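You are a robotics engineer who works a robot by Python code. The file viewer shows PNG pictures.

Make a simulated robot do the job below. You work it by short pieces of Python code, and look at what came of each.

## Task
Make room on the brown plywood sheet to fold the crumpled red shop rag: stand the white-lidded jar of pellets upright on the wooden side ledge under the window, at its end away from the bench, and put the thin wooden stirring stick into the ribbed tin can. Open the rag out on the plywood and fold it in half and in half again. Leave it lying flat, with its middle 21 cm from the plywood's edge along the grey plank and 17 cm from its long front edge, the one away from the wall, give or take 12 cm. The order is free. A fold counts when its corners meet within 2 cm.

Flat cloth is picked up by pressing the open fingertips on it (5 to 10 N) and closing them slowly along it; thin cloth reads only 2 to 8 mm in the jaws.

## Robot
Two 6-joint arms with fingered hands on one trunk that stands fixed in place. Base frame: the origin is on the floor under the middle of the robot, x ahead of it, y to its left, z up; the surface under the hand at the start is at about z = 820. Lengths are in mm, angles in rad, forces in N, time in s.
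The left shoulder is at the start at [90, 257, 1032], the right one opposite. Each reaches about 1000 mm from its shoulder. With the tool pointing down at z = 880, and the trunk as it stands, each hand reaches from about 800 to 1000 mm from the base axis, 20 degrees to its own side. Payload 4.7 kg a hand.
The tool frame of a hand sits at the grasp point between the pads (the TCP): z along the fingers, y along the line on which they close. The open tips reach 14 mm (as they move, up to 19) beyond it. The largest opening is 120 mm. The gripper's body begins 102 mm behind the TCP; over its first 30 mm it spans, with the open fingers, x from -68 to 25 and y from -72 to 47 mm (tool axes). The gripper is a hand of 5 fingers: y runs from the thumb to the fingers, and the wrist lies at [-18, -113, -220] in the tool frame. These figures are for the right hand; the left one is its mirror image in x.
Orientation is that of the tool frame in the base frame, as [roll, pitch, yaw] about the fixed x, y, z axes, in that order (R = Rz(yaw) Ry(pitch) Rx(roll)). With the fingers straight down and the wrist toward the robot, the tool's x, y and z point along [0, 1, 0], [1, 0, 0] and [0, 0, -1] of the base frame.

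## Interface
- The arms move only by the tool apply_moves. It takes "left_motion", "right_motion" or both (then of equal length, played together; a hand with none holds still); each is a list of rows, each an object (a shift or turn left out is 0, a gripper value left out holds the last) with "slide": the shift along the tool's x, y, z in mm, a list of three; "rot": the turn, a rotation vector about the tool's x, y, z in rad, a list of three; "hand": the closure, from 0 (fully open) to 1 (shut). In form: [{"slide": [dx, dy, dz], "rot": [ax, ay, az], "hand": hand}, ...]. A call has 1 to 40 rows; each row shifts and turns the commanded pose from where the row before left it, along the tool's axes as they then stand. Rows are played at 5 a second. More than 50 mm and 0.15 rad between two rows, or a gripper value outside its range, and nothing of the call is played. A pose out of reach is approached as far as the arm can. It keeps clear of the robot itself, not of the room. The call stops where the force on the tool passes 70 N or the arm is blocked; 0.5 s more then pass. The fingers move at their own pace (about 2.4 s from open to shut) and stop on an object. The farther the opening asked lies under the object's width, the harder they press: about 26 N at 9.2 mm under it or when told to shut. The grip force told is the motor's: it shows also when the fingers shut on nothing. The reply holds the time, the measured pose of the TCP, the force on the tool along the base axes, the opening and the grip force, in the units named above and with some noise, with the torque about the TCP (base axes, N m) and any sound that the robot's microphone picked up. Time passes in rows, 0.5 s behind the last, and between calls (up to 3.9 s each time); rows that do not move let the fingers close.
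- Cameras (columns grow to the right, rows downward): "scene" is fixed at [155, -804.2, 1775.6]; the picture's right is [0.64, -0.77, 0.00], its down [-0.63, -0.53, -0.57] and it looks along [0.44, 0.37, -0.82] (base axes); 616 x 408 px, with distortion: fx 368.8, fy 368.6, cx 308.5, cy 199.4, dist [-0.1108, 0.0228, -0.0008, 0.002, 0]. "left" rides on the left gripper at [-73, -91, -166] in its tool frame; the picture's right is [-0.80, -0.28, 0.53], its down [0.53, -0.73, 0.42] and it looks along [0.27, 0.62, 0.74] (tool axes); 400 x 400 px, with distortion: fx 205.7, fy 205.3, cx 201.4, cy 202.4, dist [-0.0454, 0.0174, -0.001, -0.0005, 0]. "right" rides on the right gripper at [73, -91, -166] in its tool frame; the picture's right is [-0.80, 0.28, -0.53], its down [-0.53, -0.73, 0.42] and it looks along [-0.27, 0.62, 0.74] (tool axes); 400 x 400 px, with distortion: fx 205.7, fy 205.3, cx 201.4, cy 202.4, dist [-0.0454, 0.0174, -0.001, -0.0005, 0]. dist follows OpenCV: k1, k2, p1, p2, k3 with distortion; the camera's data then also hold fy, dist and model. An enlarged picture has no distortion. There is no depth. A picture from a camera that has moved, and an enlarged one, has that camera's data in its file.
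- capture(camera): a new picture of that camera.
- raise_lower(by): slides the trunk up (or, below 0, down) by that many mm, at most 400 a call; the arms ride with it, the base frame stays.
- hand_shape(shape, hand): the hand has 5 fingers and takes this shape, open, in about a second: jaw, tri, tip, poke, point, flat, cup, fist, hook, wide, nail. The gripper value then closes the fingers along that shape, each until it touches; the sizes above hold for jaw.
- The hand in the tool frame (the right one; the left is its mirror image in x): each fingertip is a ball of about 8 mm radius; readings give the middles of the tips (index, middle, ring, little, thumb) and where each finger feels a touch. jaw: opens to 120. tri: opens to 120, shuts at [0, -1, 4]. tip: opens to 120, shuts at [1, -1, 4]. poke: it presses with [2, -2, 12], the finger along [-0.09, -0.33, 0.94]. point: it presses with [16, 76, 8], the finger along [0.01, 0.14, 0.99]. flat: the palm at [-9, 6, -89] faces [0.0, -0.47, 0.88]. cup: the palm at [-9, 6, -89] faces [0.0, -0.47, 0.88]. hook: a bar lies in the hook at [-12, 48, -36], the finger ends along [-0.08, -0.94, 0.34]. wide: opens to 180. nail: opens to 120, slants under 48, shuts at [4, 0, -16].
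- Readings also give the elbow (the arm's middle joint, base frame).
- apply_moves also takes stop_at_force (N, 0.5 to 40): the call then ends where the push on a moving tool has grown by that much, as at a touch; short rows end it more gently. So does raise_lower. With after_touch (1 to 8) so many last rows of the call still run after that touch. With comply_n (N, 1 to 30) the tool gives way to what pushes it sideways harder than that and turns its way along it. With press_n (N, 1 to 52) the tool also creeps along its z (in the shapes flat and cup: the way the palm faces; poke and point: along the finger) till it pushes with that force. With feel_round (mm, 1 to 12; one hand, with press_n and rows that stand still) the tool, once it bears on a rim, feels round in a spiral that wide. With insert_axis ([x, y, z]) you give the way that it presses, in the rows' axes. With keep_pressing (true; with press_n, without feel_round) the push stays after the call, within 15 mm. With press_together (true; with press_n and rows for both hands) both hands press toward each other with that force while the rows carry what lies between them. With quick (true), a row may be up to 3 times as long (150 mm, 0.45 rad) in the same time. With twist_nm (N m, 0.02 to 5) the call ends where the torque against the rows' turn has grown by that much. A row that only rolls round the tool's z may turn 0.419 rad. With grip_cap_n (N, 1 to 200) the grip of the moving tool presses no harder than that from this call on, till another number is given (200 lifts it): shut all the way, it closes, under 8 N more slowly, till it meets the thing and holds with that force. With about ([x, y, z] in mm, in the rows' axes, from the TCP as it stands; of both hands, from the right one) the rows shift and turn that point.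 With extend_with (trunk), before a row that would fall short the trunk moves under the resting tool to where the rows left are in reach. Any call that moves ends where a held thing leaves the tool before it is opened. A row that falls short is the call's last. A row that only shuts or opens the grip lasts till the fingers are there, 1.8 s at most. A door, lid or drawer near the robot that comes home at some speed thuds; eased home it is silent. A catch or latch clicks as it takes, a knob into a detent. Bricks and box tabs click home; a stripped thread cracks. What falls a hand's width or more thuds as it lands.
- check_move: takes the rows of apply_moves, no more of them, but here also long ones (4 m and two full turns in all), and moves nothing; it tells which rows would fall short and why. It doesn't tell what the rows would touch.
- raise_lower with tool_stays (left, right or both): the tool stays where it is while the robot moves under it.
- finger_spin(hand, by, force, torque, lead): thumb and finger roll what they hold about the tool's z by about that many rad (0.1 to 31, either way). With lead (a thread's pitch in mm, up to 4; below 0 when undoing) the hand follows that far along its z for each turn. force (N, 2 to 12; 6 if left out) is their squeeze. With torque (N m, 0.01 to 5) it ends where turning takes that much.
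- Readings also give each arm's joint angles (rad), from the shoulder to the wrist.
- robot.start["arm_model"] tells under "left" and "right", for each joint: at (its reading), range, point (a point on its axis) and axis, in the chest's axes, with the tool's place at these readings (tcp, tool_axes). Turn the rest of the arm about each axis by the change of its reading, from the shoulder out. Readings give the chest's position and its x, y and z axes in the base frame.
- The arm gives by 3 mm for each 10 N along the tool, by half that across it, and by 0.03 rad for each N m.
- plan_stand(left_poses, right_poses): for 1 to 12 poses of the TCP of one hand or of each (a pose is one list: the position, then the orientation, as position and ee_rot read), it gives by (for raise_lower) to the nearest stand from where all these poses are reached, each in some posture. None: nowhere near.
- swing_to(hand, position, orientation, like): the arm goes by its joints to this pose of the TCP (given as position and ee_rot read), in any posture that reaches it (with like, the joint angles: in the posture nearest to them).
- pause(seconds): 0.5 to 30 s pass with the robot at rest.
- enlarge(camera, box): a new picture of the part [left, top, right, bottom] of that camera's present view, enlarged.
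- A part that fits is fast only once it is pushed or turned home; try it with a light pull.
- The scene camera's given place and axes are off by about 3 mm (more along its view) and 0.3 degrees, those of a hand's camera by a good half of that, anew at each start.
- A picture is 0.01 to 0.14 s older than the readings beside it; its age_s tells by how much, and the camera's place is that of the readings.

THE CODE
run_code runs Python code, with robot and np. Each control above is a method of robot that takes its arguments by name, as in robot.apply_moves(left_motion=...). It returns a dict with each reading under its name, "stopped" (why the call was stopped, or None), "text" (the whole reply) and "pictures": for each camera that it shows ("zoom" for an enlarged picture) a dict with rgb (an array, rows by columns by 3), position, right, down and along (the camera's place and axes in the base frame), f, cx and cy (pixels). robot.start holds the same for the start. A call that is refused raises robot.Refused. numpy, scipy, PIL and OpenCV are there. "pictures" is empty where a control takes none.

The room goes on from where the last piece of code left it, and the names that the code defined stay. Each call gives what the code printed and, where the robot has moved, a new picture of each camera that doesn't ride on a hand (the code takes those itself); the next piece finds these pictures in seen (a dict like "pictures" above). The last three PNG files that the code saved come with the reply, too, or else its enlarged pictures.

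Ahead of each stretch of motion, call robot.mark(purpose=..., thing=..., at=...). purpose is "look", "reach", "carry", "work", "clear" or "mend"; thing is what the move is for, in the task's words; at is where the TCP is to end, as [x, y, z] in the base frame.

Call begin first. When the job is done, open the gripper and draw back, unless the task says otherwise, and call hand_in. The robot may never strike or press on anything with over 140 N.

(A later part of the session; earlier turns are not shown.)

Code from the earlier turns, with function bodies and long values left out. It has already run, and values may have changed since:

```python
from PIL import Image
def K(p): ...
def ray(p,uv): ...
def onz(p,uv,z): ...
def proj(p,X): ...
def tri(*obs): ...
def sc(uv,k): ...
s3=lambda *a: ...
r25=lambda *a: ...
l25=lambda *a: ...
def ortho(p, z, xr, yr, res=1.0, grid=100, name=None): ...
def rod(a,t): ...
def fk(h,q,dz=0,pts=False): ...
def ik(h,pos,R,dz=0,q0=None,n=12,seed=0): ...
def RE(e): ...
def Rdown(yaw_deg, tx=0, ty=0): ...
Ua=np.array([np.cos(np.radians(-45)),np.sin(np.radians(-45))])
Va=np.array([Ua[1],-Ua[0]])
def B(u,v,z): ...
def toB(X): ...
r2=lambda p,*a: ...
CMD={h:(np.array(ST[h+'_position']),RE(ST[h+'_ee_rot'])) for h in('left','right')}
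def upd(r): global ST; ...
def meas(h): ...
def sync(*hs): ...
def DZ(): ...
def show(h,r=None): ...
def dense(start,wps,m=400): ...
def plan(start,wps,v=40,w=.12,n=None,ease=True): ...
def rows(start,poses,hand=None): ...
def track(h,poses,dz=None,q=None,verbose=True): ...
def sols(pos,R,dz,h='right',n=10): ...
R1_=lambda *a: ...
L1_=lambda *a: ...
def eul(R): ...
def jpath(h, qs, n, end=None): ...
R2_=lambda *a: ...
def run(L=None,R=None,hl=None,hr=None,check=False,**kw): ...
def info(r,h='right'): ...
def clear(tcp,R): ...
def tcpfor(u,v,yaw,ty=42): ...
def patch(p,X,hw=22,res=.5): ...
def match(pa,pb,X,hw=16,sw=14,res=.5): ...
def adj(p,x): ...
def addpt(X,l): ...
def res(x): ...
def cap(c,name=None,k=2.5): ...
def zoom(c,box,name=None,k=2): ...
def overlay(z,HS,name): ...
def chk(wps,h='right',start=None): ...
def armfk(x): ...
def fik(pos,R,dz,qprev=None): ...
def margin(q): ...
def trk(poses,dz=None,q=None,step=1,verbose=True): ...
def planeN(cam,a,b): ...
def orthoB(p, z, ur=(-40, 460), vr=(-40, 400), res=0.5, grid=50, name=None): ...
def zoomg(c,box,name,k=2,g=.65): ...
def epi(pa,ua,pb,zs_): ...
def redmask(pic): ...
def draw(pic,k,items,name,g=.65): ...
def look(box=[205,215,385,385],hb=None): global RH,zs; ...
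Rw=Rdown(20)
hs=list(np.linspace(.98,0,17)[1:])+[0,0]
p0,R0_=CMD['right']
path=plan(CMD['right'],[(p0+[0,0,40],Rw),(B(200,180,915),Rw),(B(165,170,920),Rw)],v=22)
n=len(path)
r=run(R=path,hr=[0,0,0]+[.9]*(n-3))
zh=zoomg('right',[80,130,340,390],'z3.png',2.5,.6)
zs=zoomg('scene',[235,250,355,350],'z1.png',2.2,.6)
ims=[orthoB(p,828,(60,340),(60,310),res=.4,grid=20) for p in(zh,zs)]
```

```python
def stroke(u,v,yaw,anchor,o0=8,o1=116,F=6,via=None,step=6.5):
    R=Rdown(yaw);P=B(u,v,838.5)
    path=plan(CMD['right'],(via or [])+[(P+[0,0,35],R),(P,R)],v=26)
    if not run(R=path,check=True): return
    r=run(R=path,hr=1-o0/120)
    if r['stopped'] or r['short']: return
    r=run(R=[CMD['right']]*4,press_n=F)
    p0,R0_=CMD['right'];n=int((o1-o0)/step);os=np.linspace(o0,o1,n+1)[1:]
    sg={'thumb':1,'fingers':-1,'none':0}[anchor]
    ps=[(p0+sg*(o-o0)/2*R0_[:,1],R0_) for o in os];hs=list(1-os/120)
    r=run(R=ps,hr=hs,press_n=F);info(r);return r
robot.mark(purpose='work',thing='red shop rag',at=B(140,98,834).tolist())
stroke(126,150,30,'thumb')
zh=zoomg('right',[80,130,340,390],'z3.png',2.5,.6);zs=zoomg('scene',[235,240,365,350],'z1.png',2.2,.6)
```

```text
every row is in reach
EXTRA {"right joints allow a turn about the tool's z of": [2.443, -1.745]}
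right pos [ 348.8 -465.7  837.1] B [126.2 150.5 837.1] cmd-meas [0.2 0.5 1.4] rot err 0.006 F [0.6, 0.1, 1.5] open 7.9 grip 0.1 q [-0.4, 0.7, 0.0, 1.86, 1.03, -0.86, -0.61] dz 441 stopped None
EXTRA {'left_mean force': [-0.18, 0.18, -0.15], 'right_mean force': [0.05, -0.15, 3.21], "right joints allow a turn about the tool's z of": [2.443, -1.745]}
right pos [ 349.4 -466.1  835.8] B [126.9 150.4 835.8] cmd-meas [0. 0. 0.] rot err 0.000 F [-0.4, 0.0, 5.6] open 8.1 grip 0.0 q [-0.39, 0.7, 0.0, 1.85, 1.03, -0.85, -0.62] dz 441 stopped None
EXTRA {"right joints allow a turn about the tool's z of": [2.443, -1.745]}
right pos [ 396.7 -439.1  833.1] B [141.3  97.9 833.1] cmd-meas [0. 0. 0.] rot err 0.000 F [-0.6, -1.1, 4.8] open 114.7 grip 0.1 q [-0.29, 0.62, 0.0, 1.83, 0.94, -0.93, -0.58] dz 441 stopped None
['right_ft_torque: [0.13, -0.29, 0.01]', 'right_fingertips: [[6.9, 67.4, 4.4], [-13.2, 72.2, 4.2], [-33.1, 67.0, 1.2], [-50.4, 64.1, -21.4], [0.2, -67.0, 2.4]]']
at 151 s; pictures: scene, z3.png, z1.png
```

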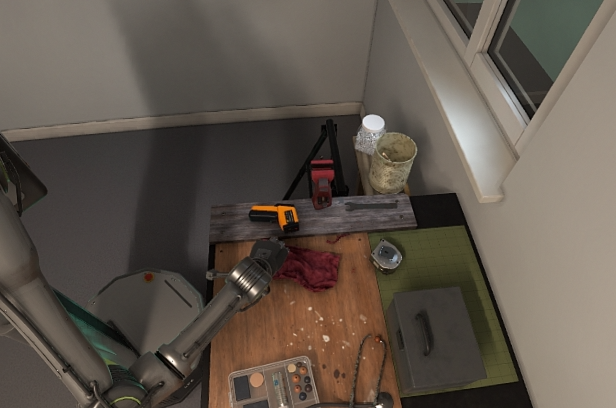

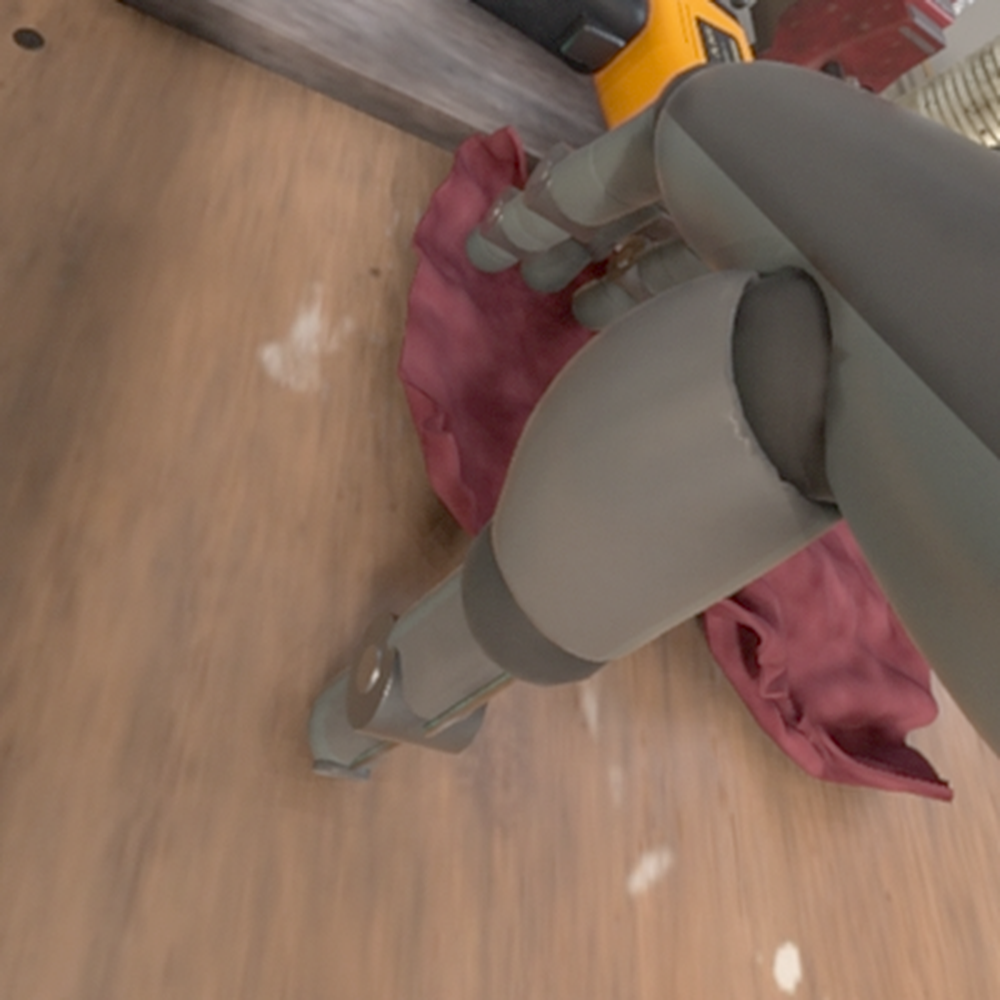

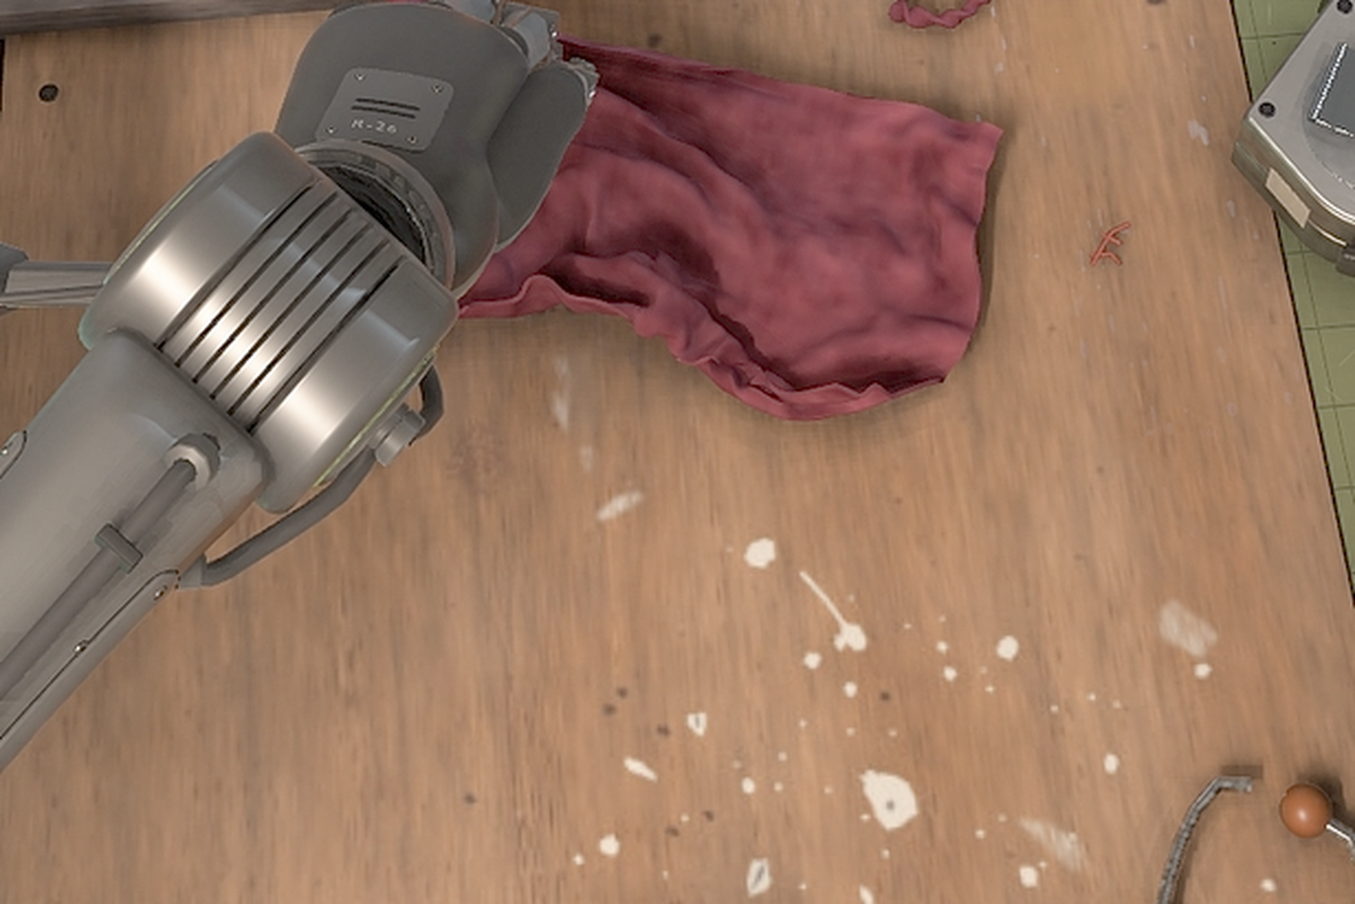

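```python
robot.mark(purpose='reach',thing='red shop rag',at=B(205,85,836).tolist())
p0,R0_=CMD['right'];Rw=Rdown(30)
path=plan(CMD['right'],[(p0+[0,0,35],Rw),(B(180,95,900),Rw),(B(215,88,900),Rw)],v=20)
n=len(path);r=run(R=path,hr=[0.03,0.03,0.03]+[.8]*(n-3));info(r)
def maps(ur=(60,380),vr=(-20,260),box=[235,230,365,340],hb=[60,110,340,390],z=824):
    global zh,zs
    zh=zoomg('right',hb,'z3.png',2.5,.6);zs=zoomg('scene',box,'z1.png',2.2,.6)
    Image.fromarray(np.hstack([orthoB(p,z,ur,vr,res=.45,grid=20) for p in(zh,zs)])).save('o1.png')
maps()
```

```text
EXTRA {"right joints allow a turn about the tool's z of": [2.094, -1.571]}
right pos [ 458.5 -483.2  899. ] B [216.2  85.3 899. ] cmd-meas [-2.7 -1.1  1. ] rot err 0.013 F [-0.9, 0.5, -0.5] open 25.4 grip 0.0 q [-0.15, 0.78, 0.0, 1.8, 1.06, -1.01, -0.48] dz 440 stopped None
['right_ft_torque: [0.03, -0.04, 0.02]', 'right_fingertips: [[6.7, 19.8, 5.7], [-13.0, 20.5, 4.5], [-33.1, 21.5, 1.0], [-51.0, 23.7, -14.8], [-0.1, -22.2, 4.3]]']
at 153 s; pictures: scene, z3.png, z1.png, o1.png
```

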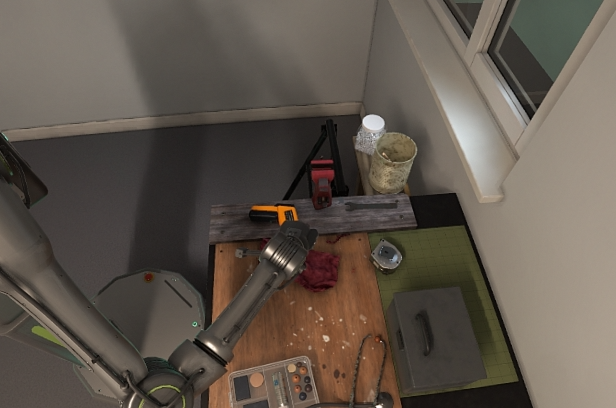

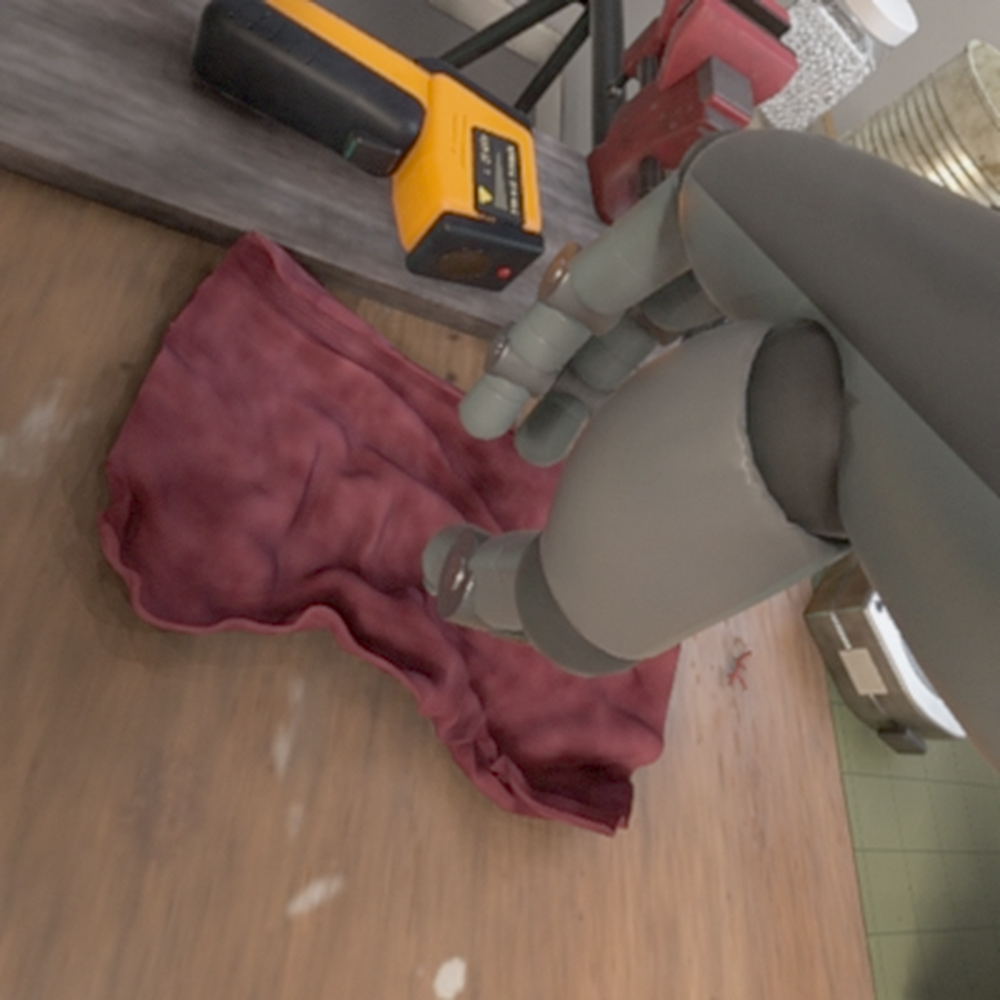

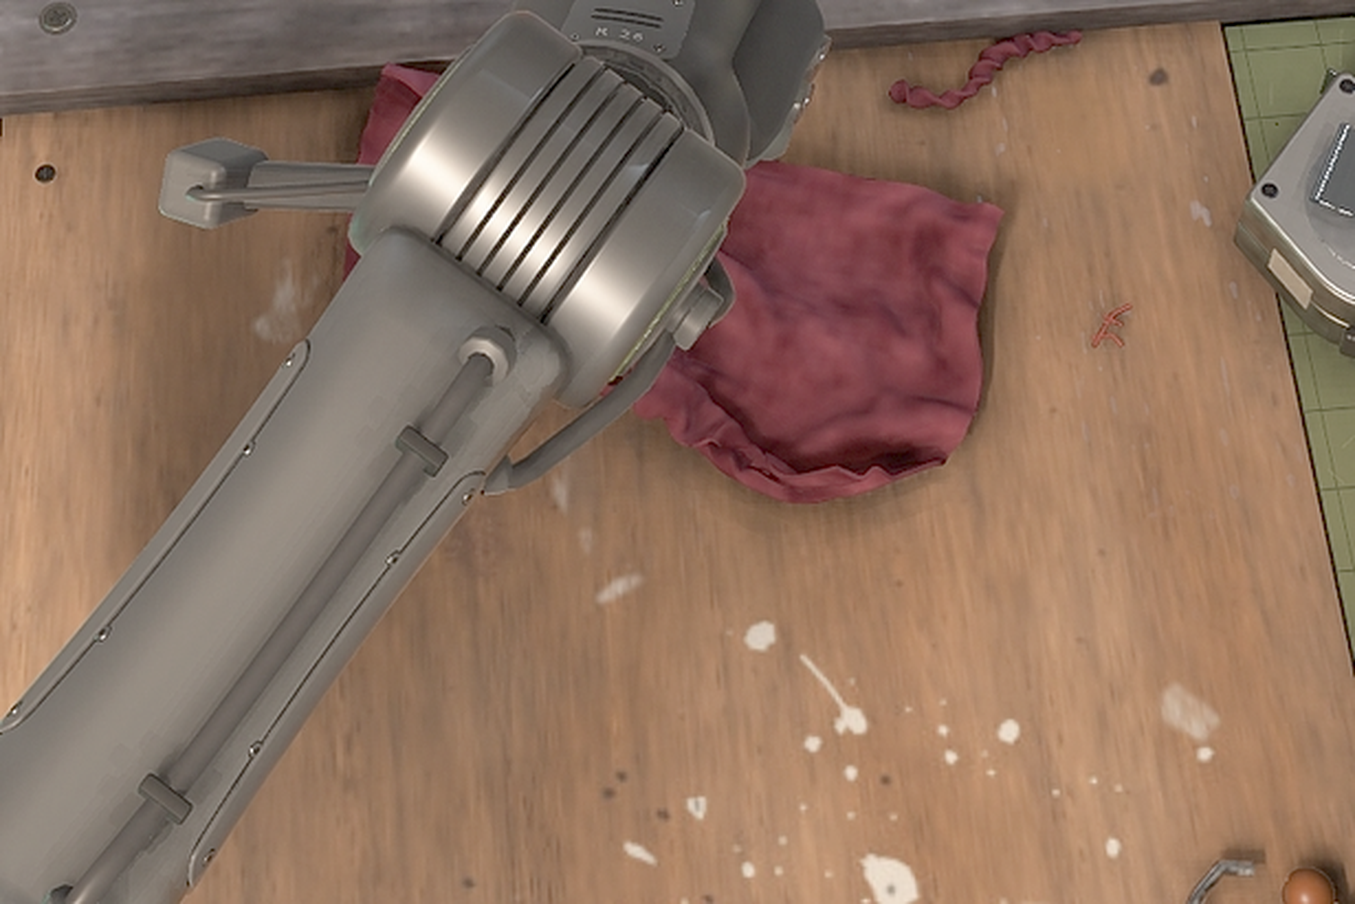

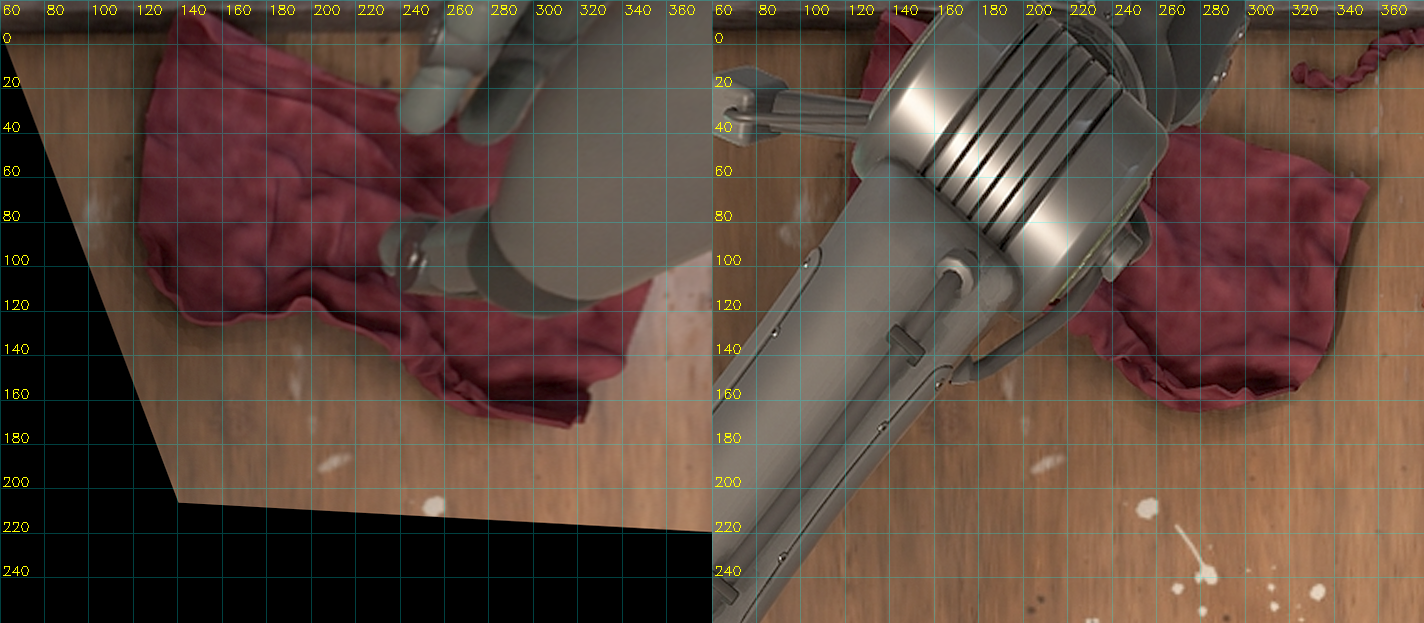

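```python
def stroke(u,v,yaw,anchor,o0=24,o1=110,F=9,via=None,step=6.5,tx=-1.2,shift=None,hover=35):
    R=Rdown(yaw,tx=tx);P=B(u,v,837.5)
    path=plan(CMD['right'],(via or [])+[(P+[0,0,hover],R),(P,R)],v=26)
    if not run(R=path,check=True): return
    r=run(R=path,hr=1-o0/120)
    if r['stopped'] or r['short']: return
    p0,R0_=CMD['right'];ps=[(p0,R0_)]*4;hs=[1-o0/120]*4
    if shift is not None:
        d=np.r_[shift[0]*Ua+shift[1]*Va,0];s=plan((p0,R0_),[(p0+d,R0_)],v=14);ps+=s;hs+=[hs[0]]*len(s);p0=p0+d
    n=int((o1-o0)/step);os=np.linspace(o0,o1,n+1)[1:]
    sg={'thumb':1,'fingers':-1,'none':0}[anchor];yh=R0_[:,1]*[1,1,0]
    ps+=[(p0+sg*(o-o0)/2*yh,R0_) for o in os];hs+=list(1-os/120)
    r=run(R=ps,hr=hs,press_n=F);info(r);return r
robot.mark(purpose='work',thing='red shop rag',at=B(190,200,834).tolist())
stroke(217,80,28,'fingers',shift=(-10,82))
maps(vr=(40,320),box=[235,245,365,355])
```

```text
every row is in reach
EXTRA {"right joints allow a turn about the tool's z of": [2.443, -1.745]}
right pos [ 462.8 -480.2  837. ] B [217.1  80.2 837. ] cmd-meas [0.1 0.2 0.5] rot err 0.014 F [0.5, -0.5, 1.4] open 23.2 grip 0.1 q [-0.14, 0.67, 0.0, 1.66, 1.02, -0.94, -0.6] dz 440 stopped None
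EXTRA {"right joints allow a turn about the tool's z of": [2.618, -1.92]}
right pos [ 360.8 -549.9  833.5] B [194.2 201.6 833.5] cmd-meas [0. 0. 0.] rot err 0.000 F [-0.1, 0.0, 10.1] open 116.7 grip 17.2 q [-0.37, 0.84, 0.0, 1.65, 1.31, -0.75, -0.8] dz 441 stopped None
['right_ft_torque: [-0.07, 0.04, 0.0]', 'right_fingertips: [[7.2, 64.9, 5.4], [-13.3, 70.7, 4.0], [-31.8, 61.9, -0.6], [-49.8, 57.9, -18.2], [-0.6, -63.9, 3.4]]']
at 162 s; pictures: scene, z3.png, z1.png, o1.png
```

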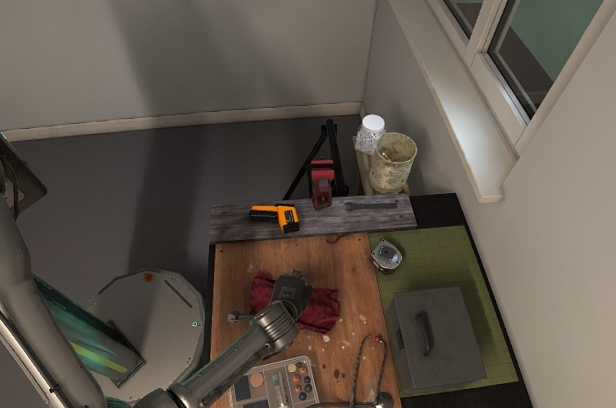

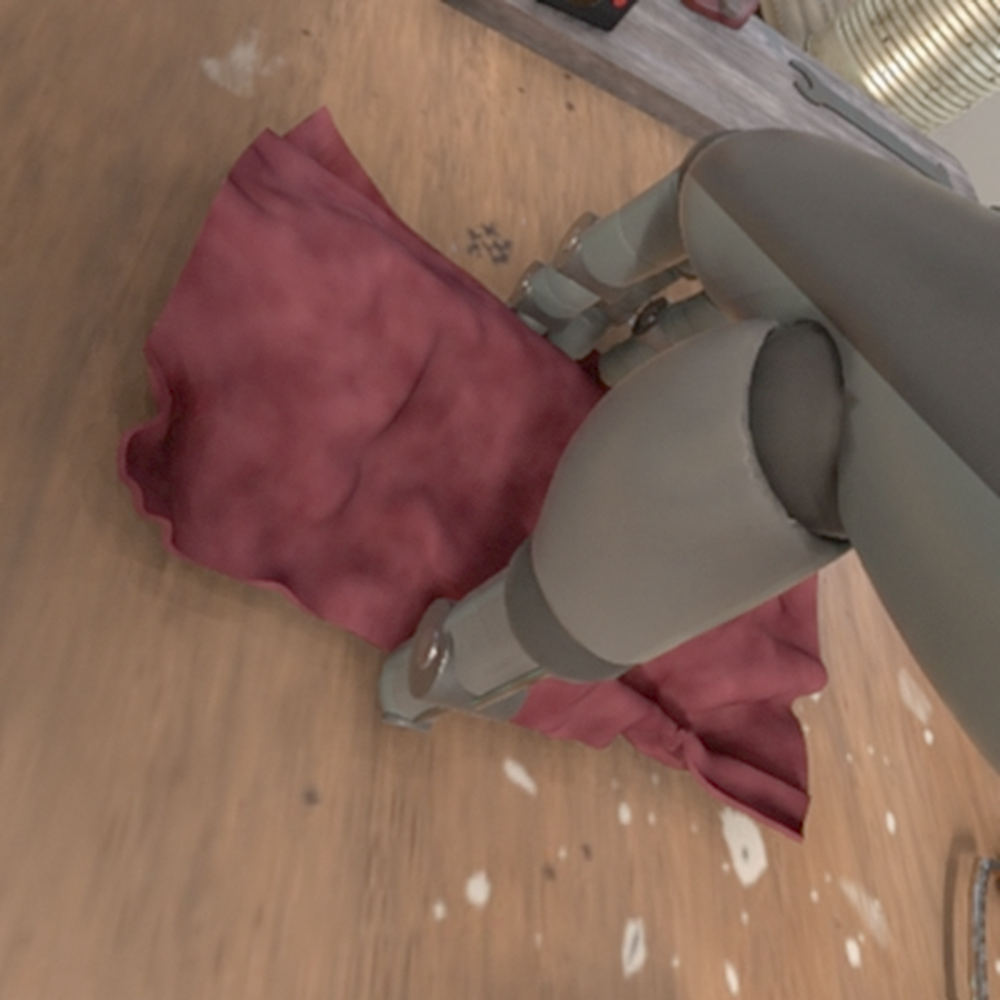

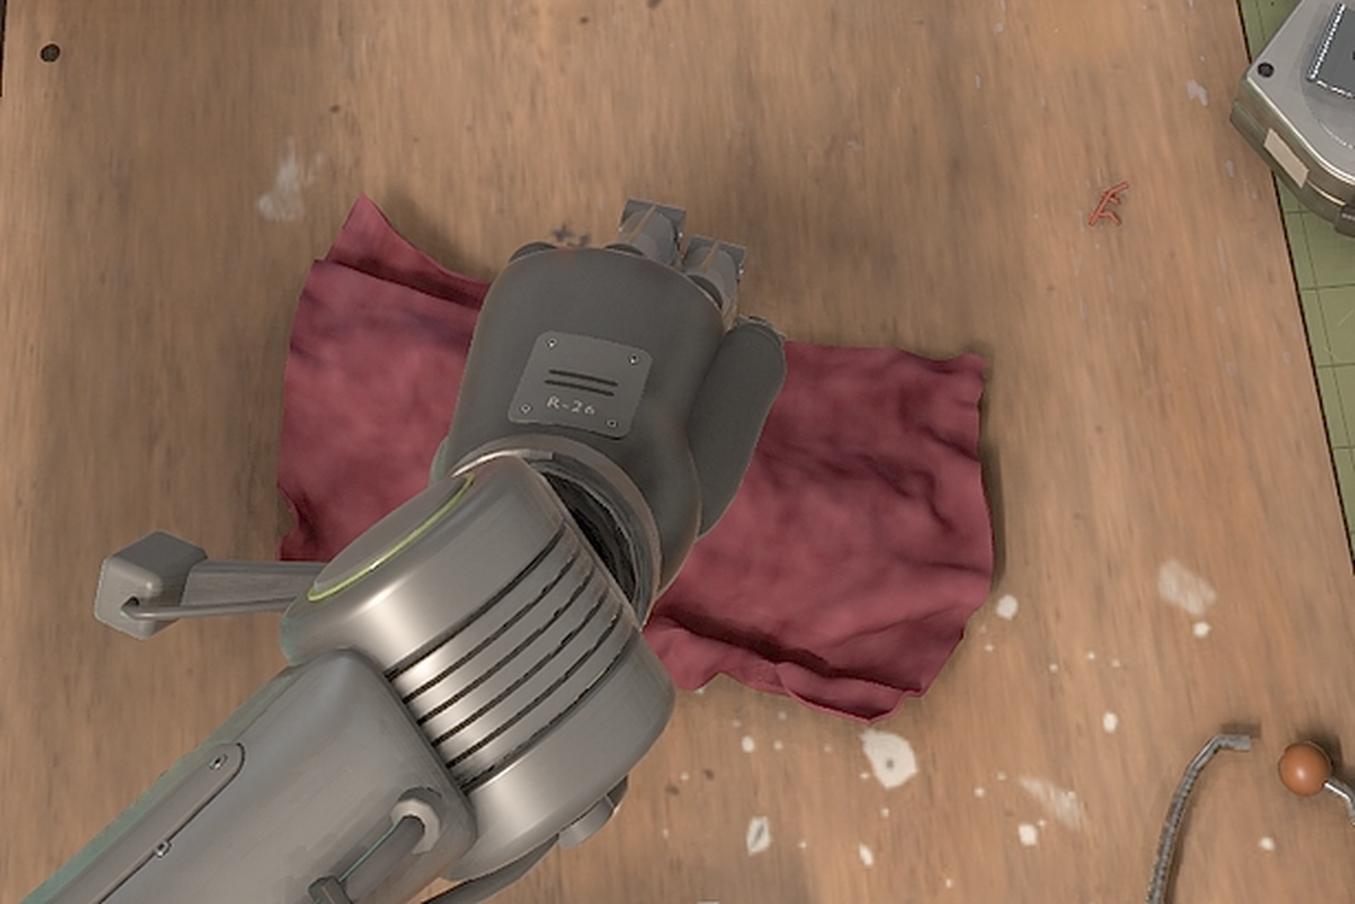

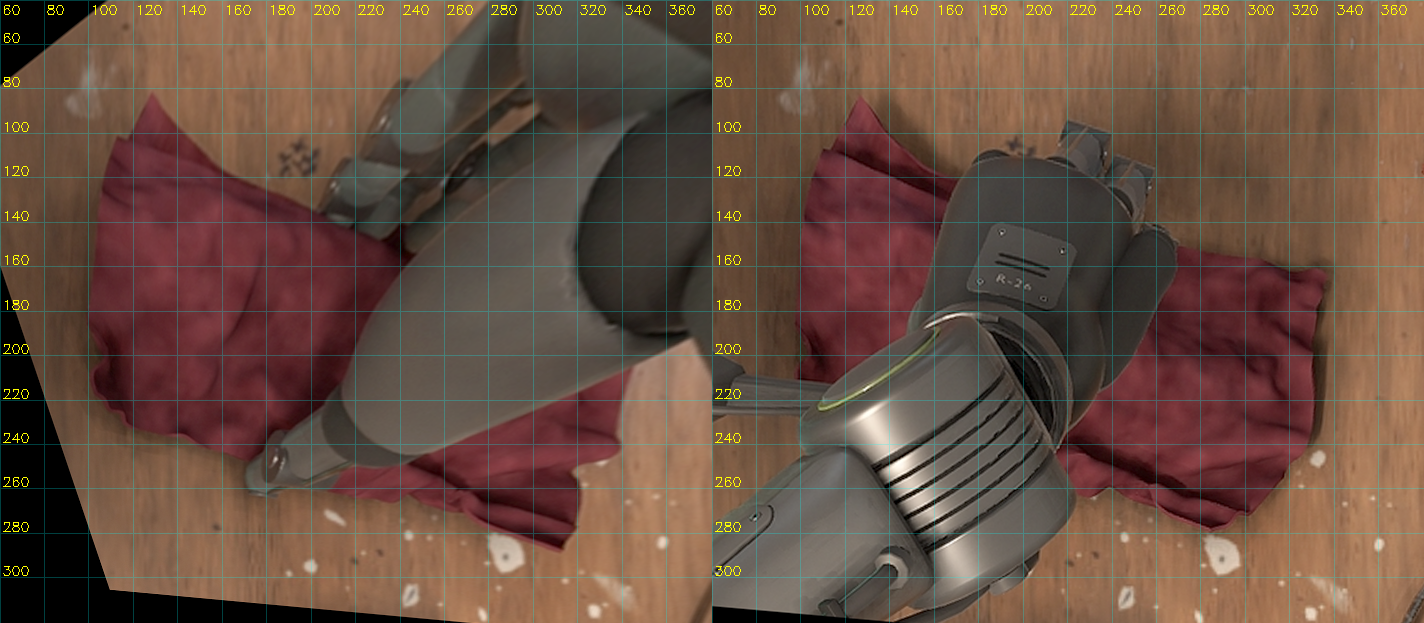

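```python
robot.mark(purpose='reach',thing='red shop rag',at=B(290,215,836).tolist())
p0,R0_=CMD['right'];Rw=Rdown(35)
path=plan(CMD['right'],[(p0+[0,0,35],Rw),(B(245,205,905),Rw),(B(295,210,905),Rw)],v=20)
n=len(path);r=run(R=path,hr=[0.03,0.03,0.03]+[.8]*(n-3));info(r)
maps(vr=(40,320),box=[235,245,365,355],hb=[0,80,320,400])
```

```text
EXTRA {"right joints allow a turn about the tool's z of": [2.618, -1.571]}
right pos [ 425.8 -628.4  901.3] B [295.7 211.1 901.3] cmd-meas [0.3 1.3 3.7] rot err 0.006 F [-0.1, -0.2, -0.7] open 25.0 grip 0.1 q [-0.19, 1.02, 0.0, 1.46, 1.6, -0.91, -1.01] dz 441 stopped None
['right_ft_torque: [0.0, -0.02, 0.05]', 'right_fingertips: [[6.4, 19.9, 3.8], [-12.5, 19.2, 3.9], [-31.9, 20.6, 0.1], [-50.9, 24.4, -13.5], [0.4, -17.8, 3.9]]']
at 164 s; pictures: scene, z3.png, z1.png, o1.png
```

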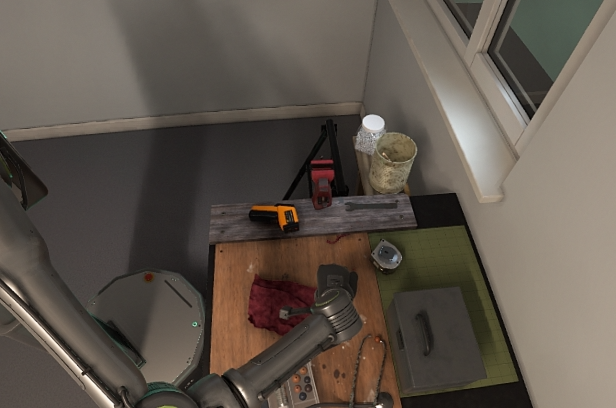

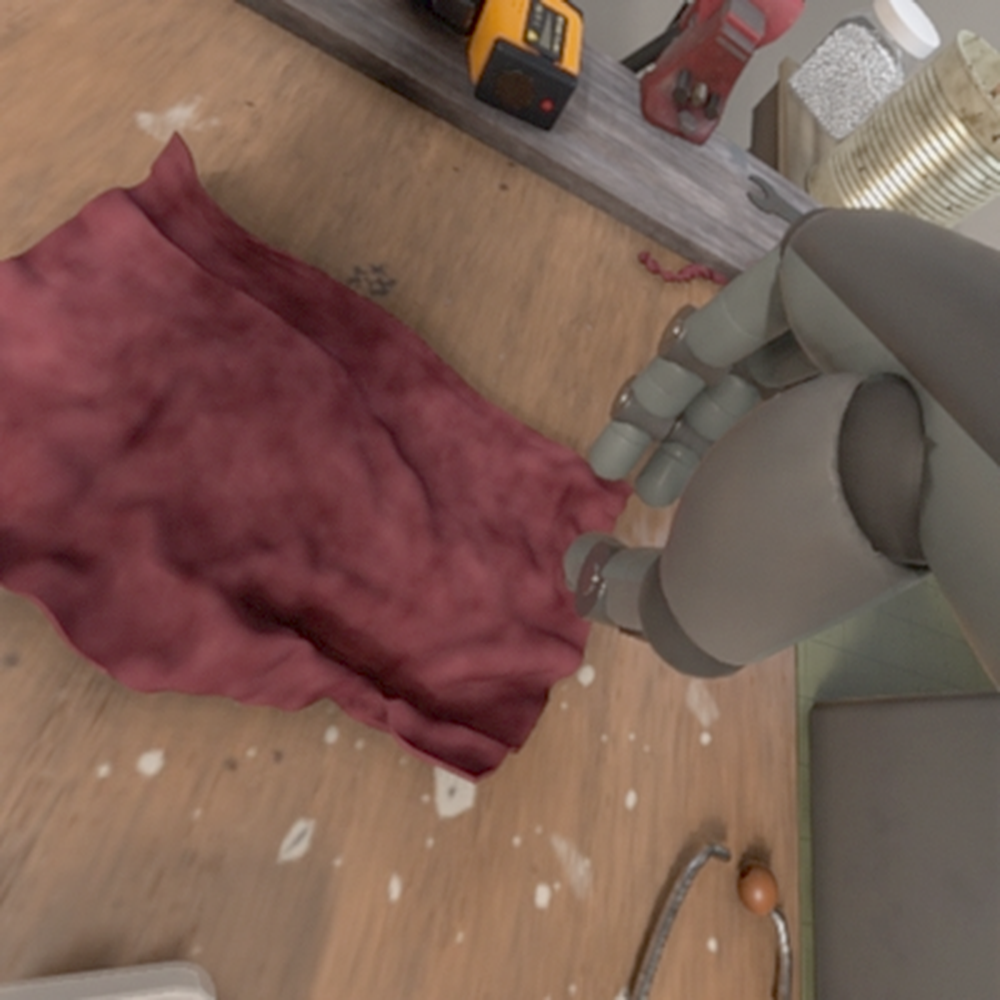

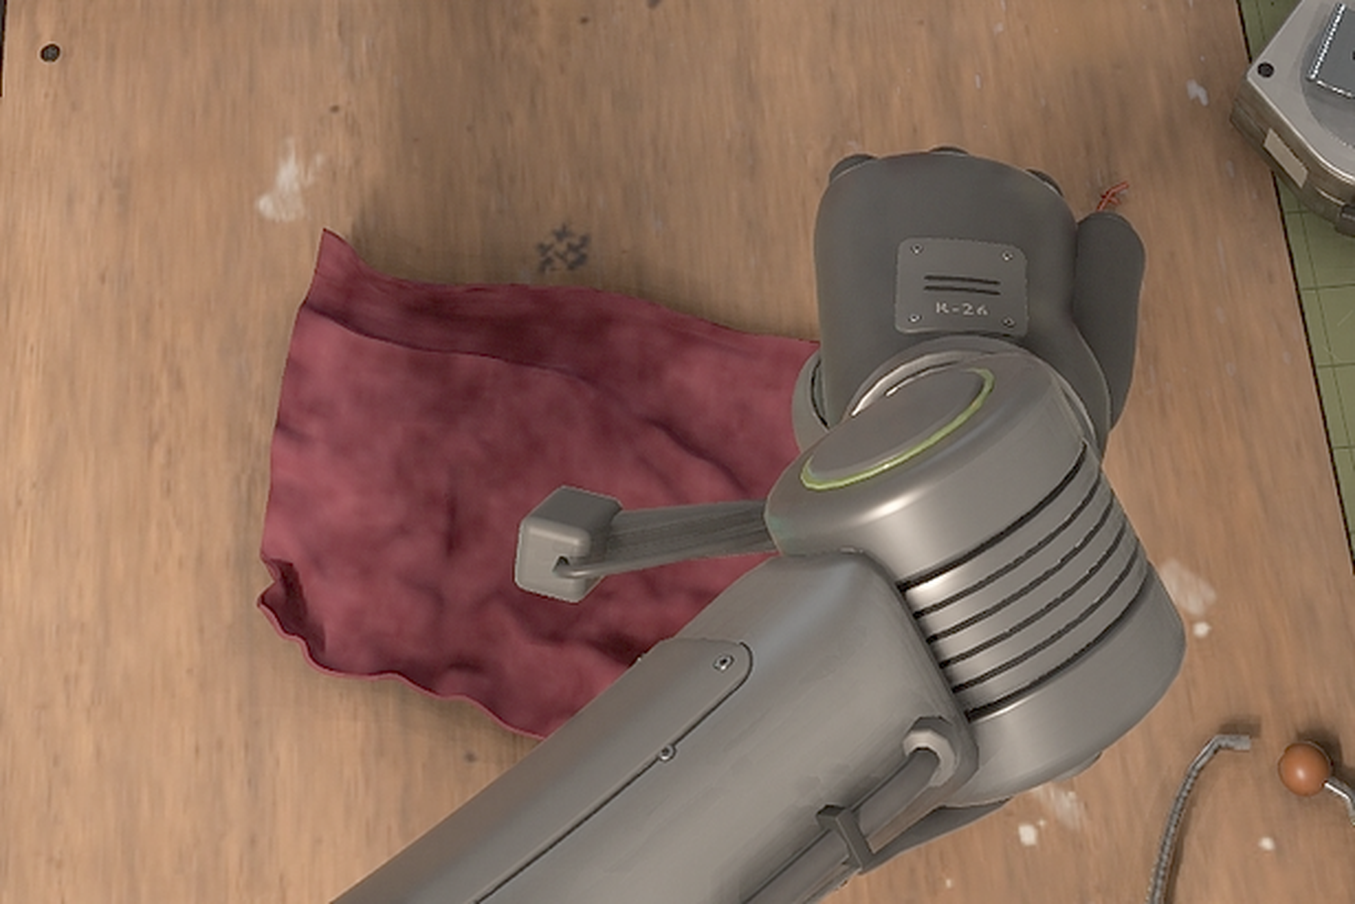

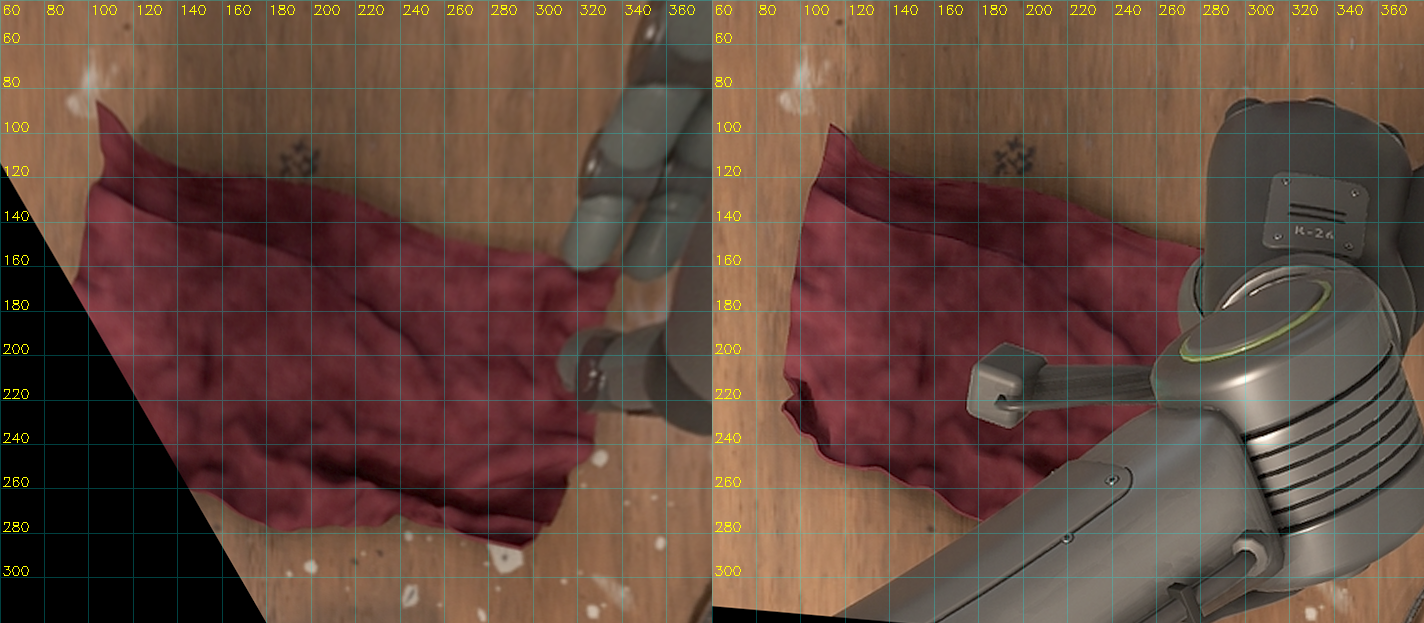

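```python
robot.mark(purpose='work',thing='red shop rag',at=B(290,268,834).tolist())
stroke(294,226,40,'fingers',o1=112,F=9)
zh=zoomg('right',[60,110,340,390],'z2.png',2.5,.6)
robot.mark(purpose='reach',thing='red shop rag',at=B(140,195,836).tolist())
p0,R0_=CMD['right'];Rw=Rdown(5)
path=plan(CMD['right'],[(p0+[0,0,35],R0_),(B(225,230,905),Rdown(20)),(B(150,190,905),Rw)],v=26)
n=len(path);r=run(R=path,hr=[0.0,0.0,0.0]+[.8]*(n-3));info(r)
maps(vr=(50,340),box=[235,250,365,360],hb=[60,110,340,390])
```

```text
every row is in reach
EXTRA {"right joints allow a turn about the tool's z of": [3.316, -1.92]}
right pos [ 415.4 -637.7  835.4] B [294.9 225.1 835.4] cmd-meas [-1.3  0.   2.1] rot err 0.005 F [0.1, 0.5, 4.0] open 26.2 grip 0.1 q [-0.13, 0.91, 0.0, 1.23, 1.66, -0.98, -1.35] dz 441 stopped None
EXTRA {'right_touch': [None, [-9.8, 71.9, 14.2], None, None, None], "right joints allow a turn about the tool's z of": [0.698, -1.745]}
right pos [ 382.6 -666.4  832.7] B [292.  268.6 832.7] cmd-meas [0. 0. 0.] rot err 0.000 F [1.4, 0.9, 9.1] open 113.2 grip 0.0 q [-0.18, 0.94, 0.0, 1.18, 1.76, -0.98, -1.45] dz 441 stopped None
['right_ft_torque: [-0.17, 0.16, -0.02]', 'right_fingertips: [[7.1, 63.5, 4.7], [-13.0, 69.2, 5.7], [-32.9, 64.9, -0.3], [-50.6, 64.1, -20.2], [-0.7, -69.7, 1.9]]', 'right_touch: [-, [-9.8, 71.9, 14.2], -, -, -]']
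EXTRA {"right joints allow a turn about the tool's z of": [1.745, -2.269]}
right pos [ 333.4 -508.8  901.8] B [145.8 191.9 901.8] cmd-meas [ 4.3 -1.6  3.2] rot err 0.005 F [0.4, 0.6, 0.1] open 24.7 grip 0.0 q [-0.53, 0.87, 0.0, 2.07, 0.65, -0.76, 0.21] dz 441 stopped None
['right_ft_torque: [0.01, -0.03, 0.0]', 'right_fingertips: [[6.2, 18.0, 4.0], [-12.2, 20.5, 4.0], [-32.5, 21.9, -0.3], [-51.0, 24.2, -14.8], [0.8, -16.8, 2.6]]']
at 173 s; pictures: scene, z3.png, z1.png, o1.png
```

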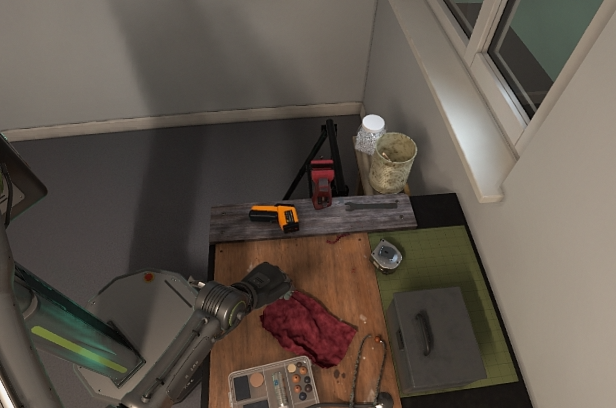

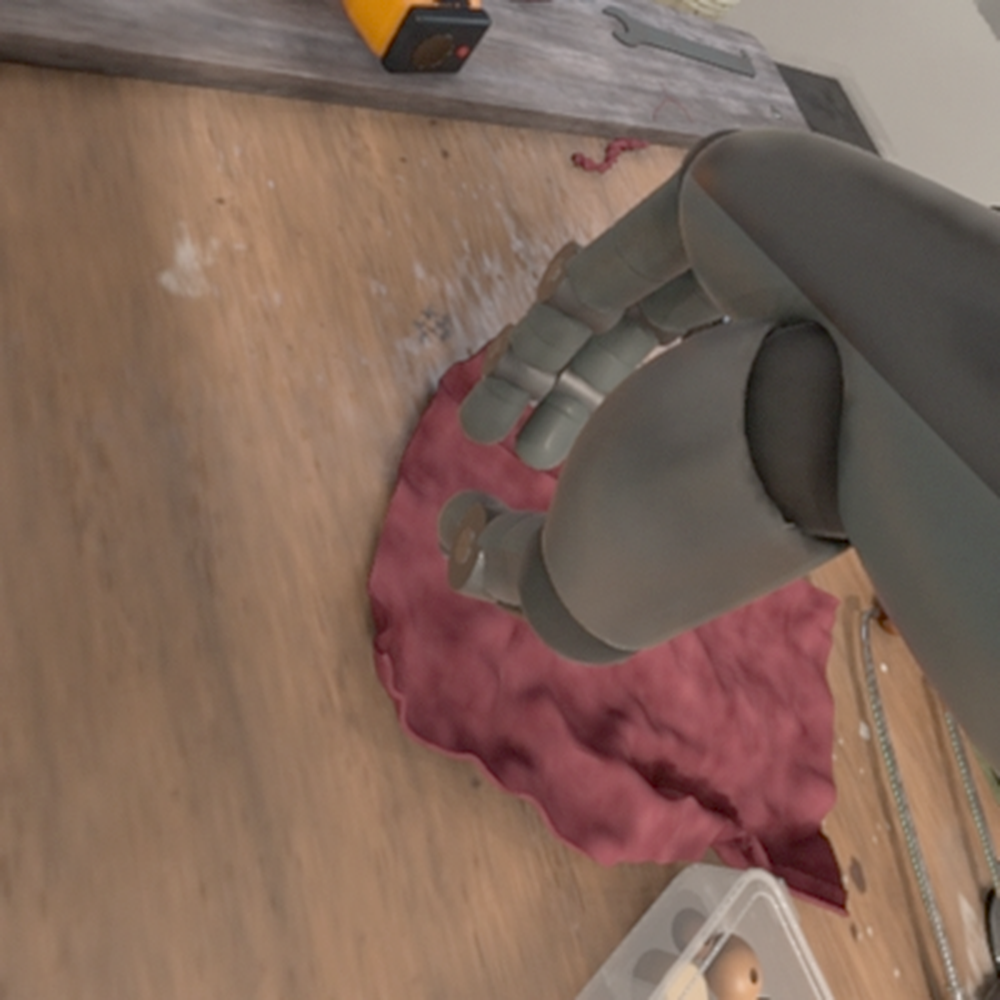

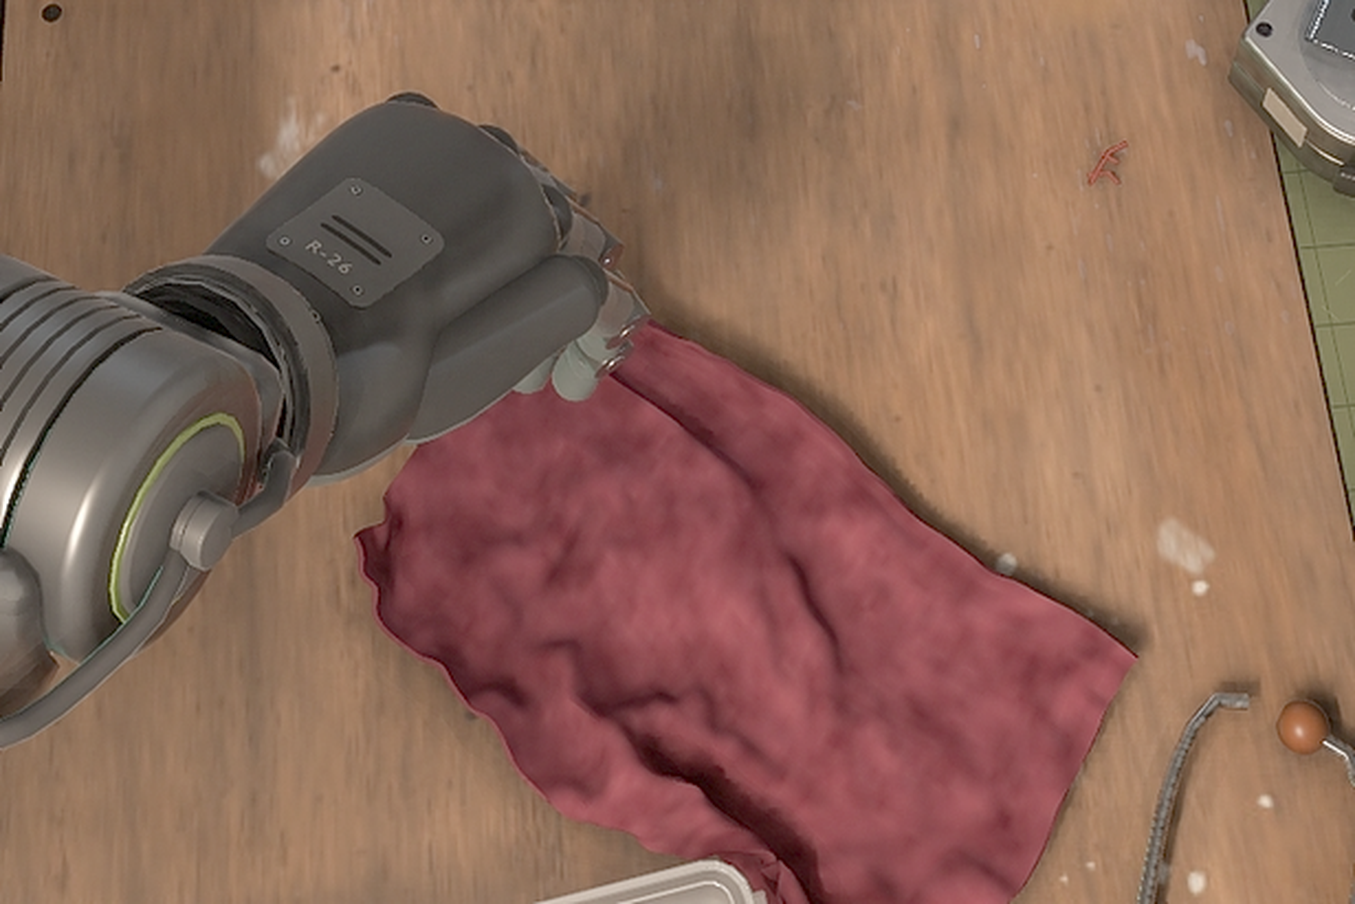

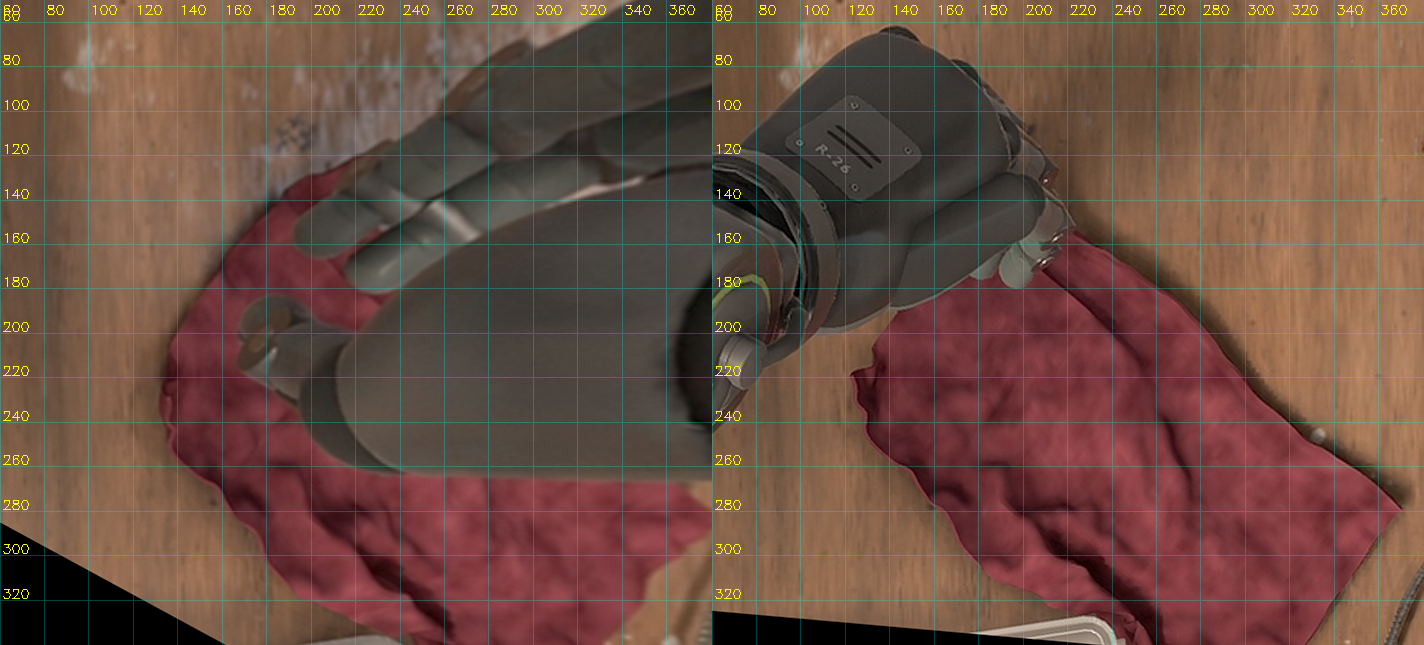

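```python
zs=zoomg('scene',[250,285,380,385],'z1.png',2.2,.6)
orthoB(zs,824,(100,420),(110,420),res=.3,grid=20,name='o1.png');
for n,a,b in(('A',(0,0),(0,0)),): pass
print('A ray',[toB(onz(zh,sc((848,912),2.5),z)).round() for z in(824,840,855,870)])
```

```text
A ray [array([304., 387., 824.]), array([286., 375., 840.]), array([269., 365., 855.]), array([252., 354., 870.])]
at 173 s; pictures: z1.png, o1.png
```

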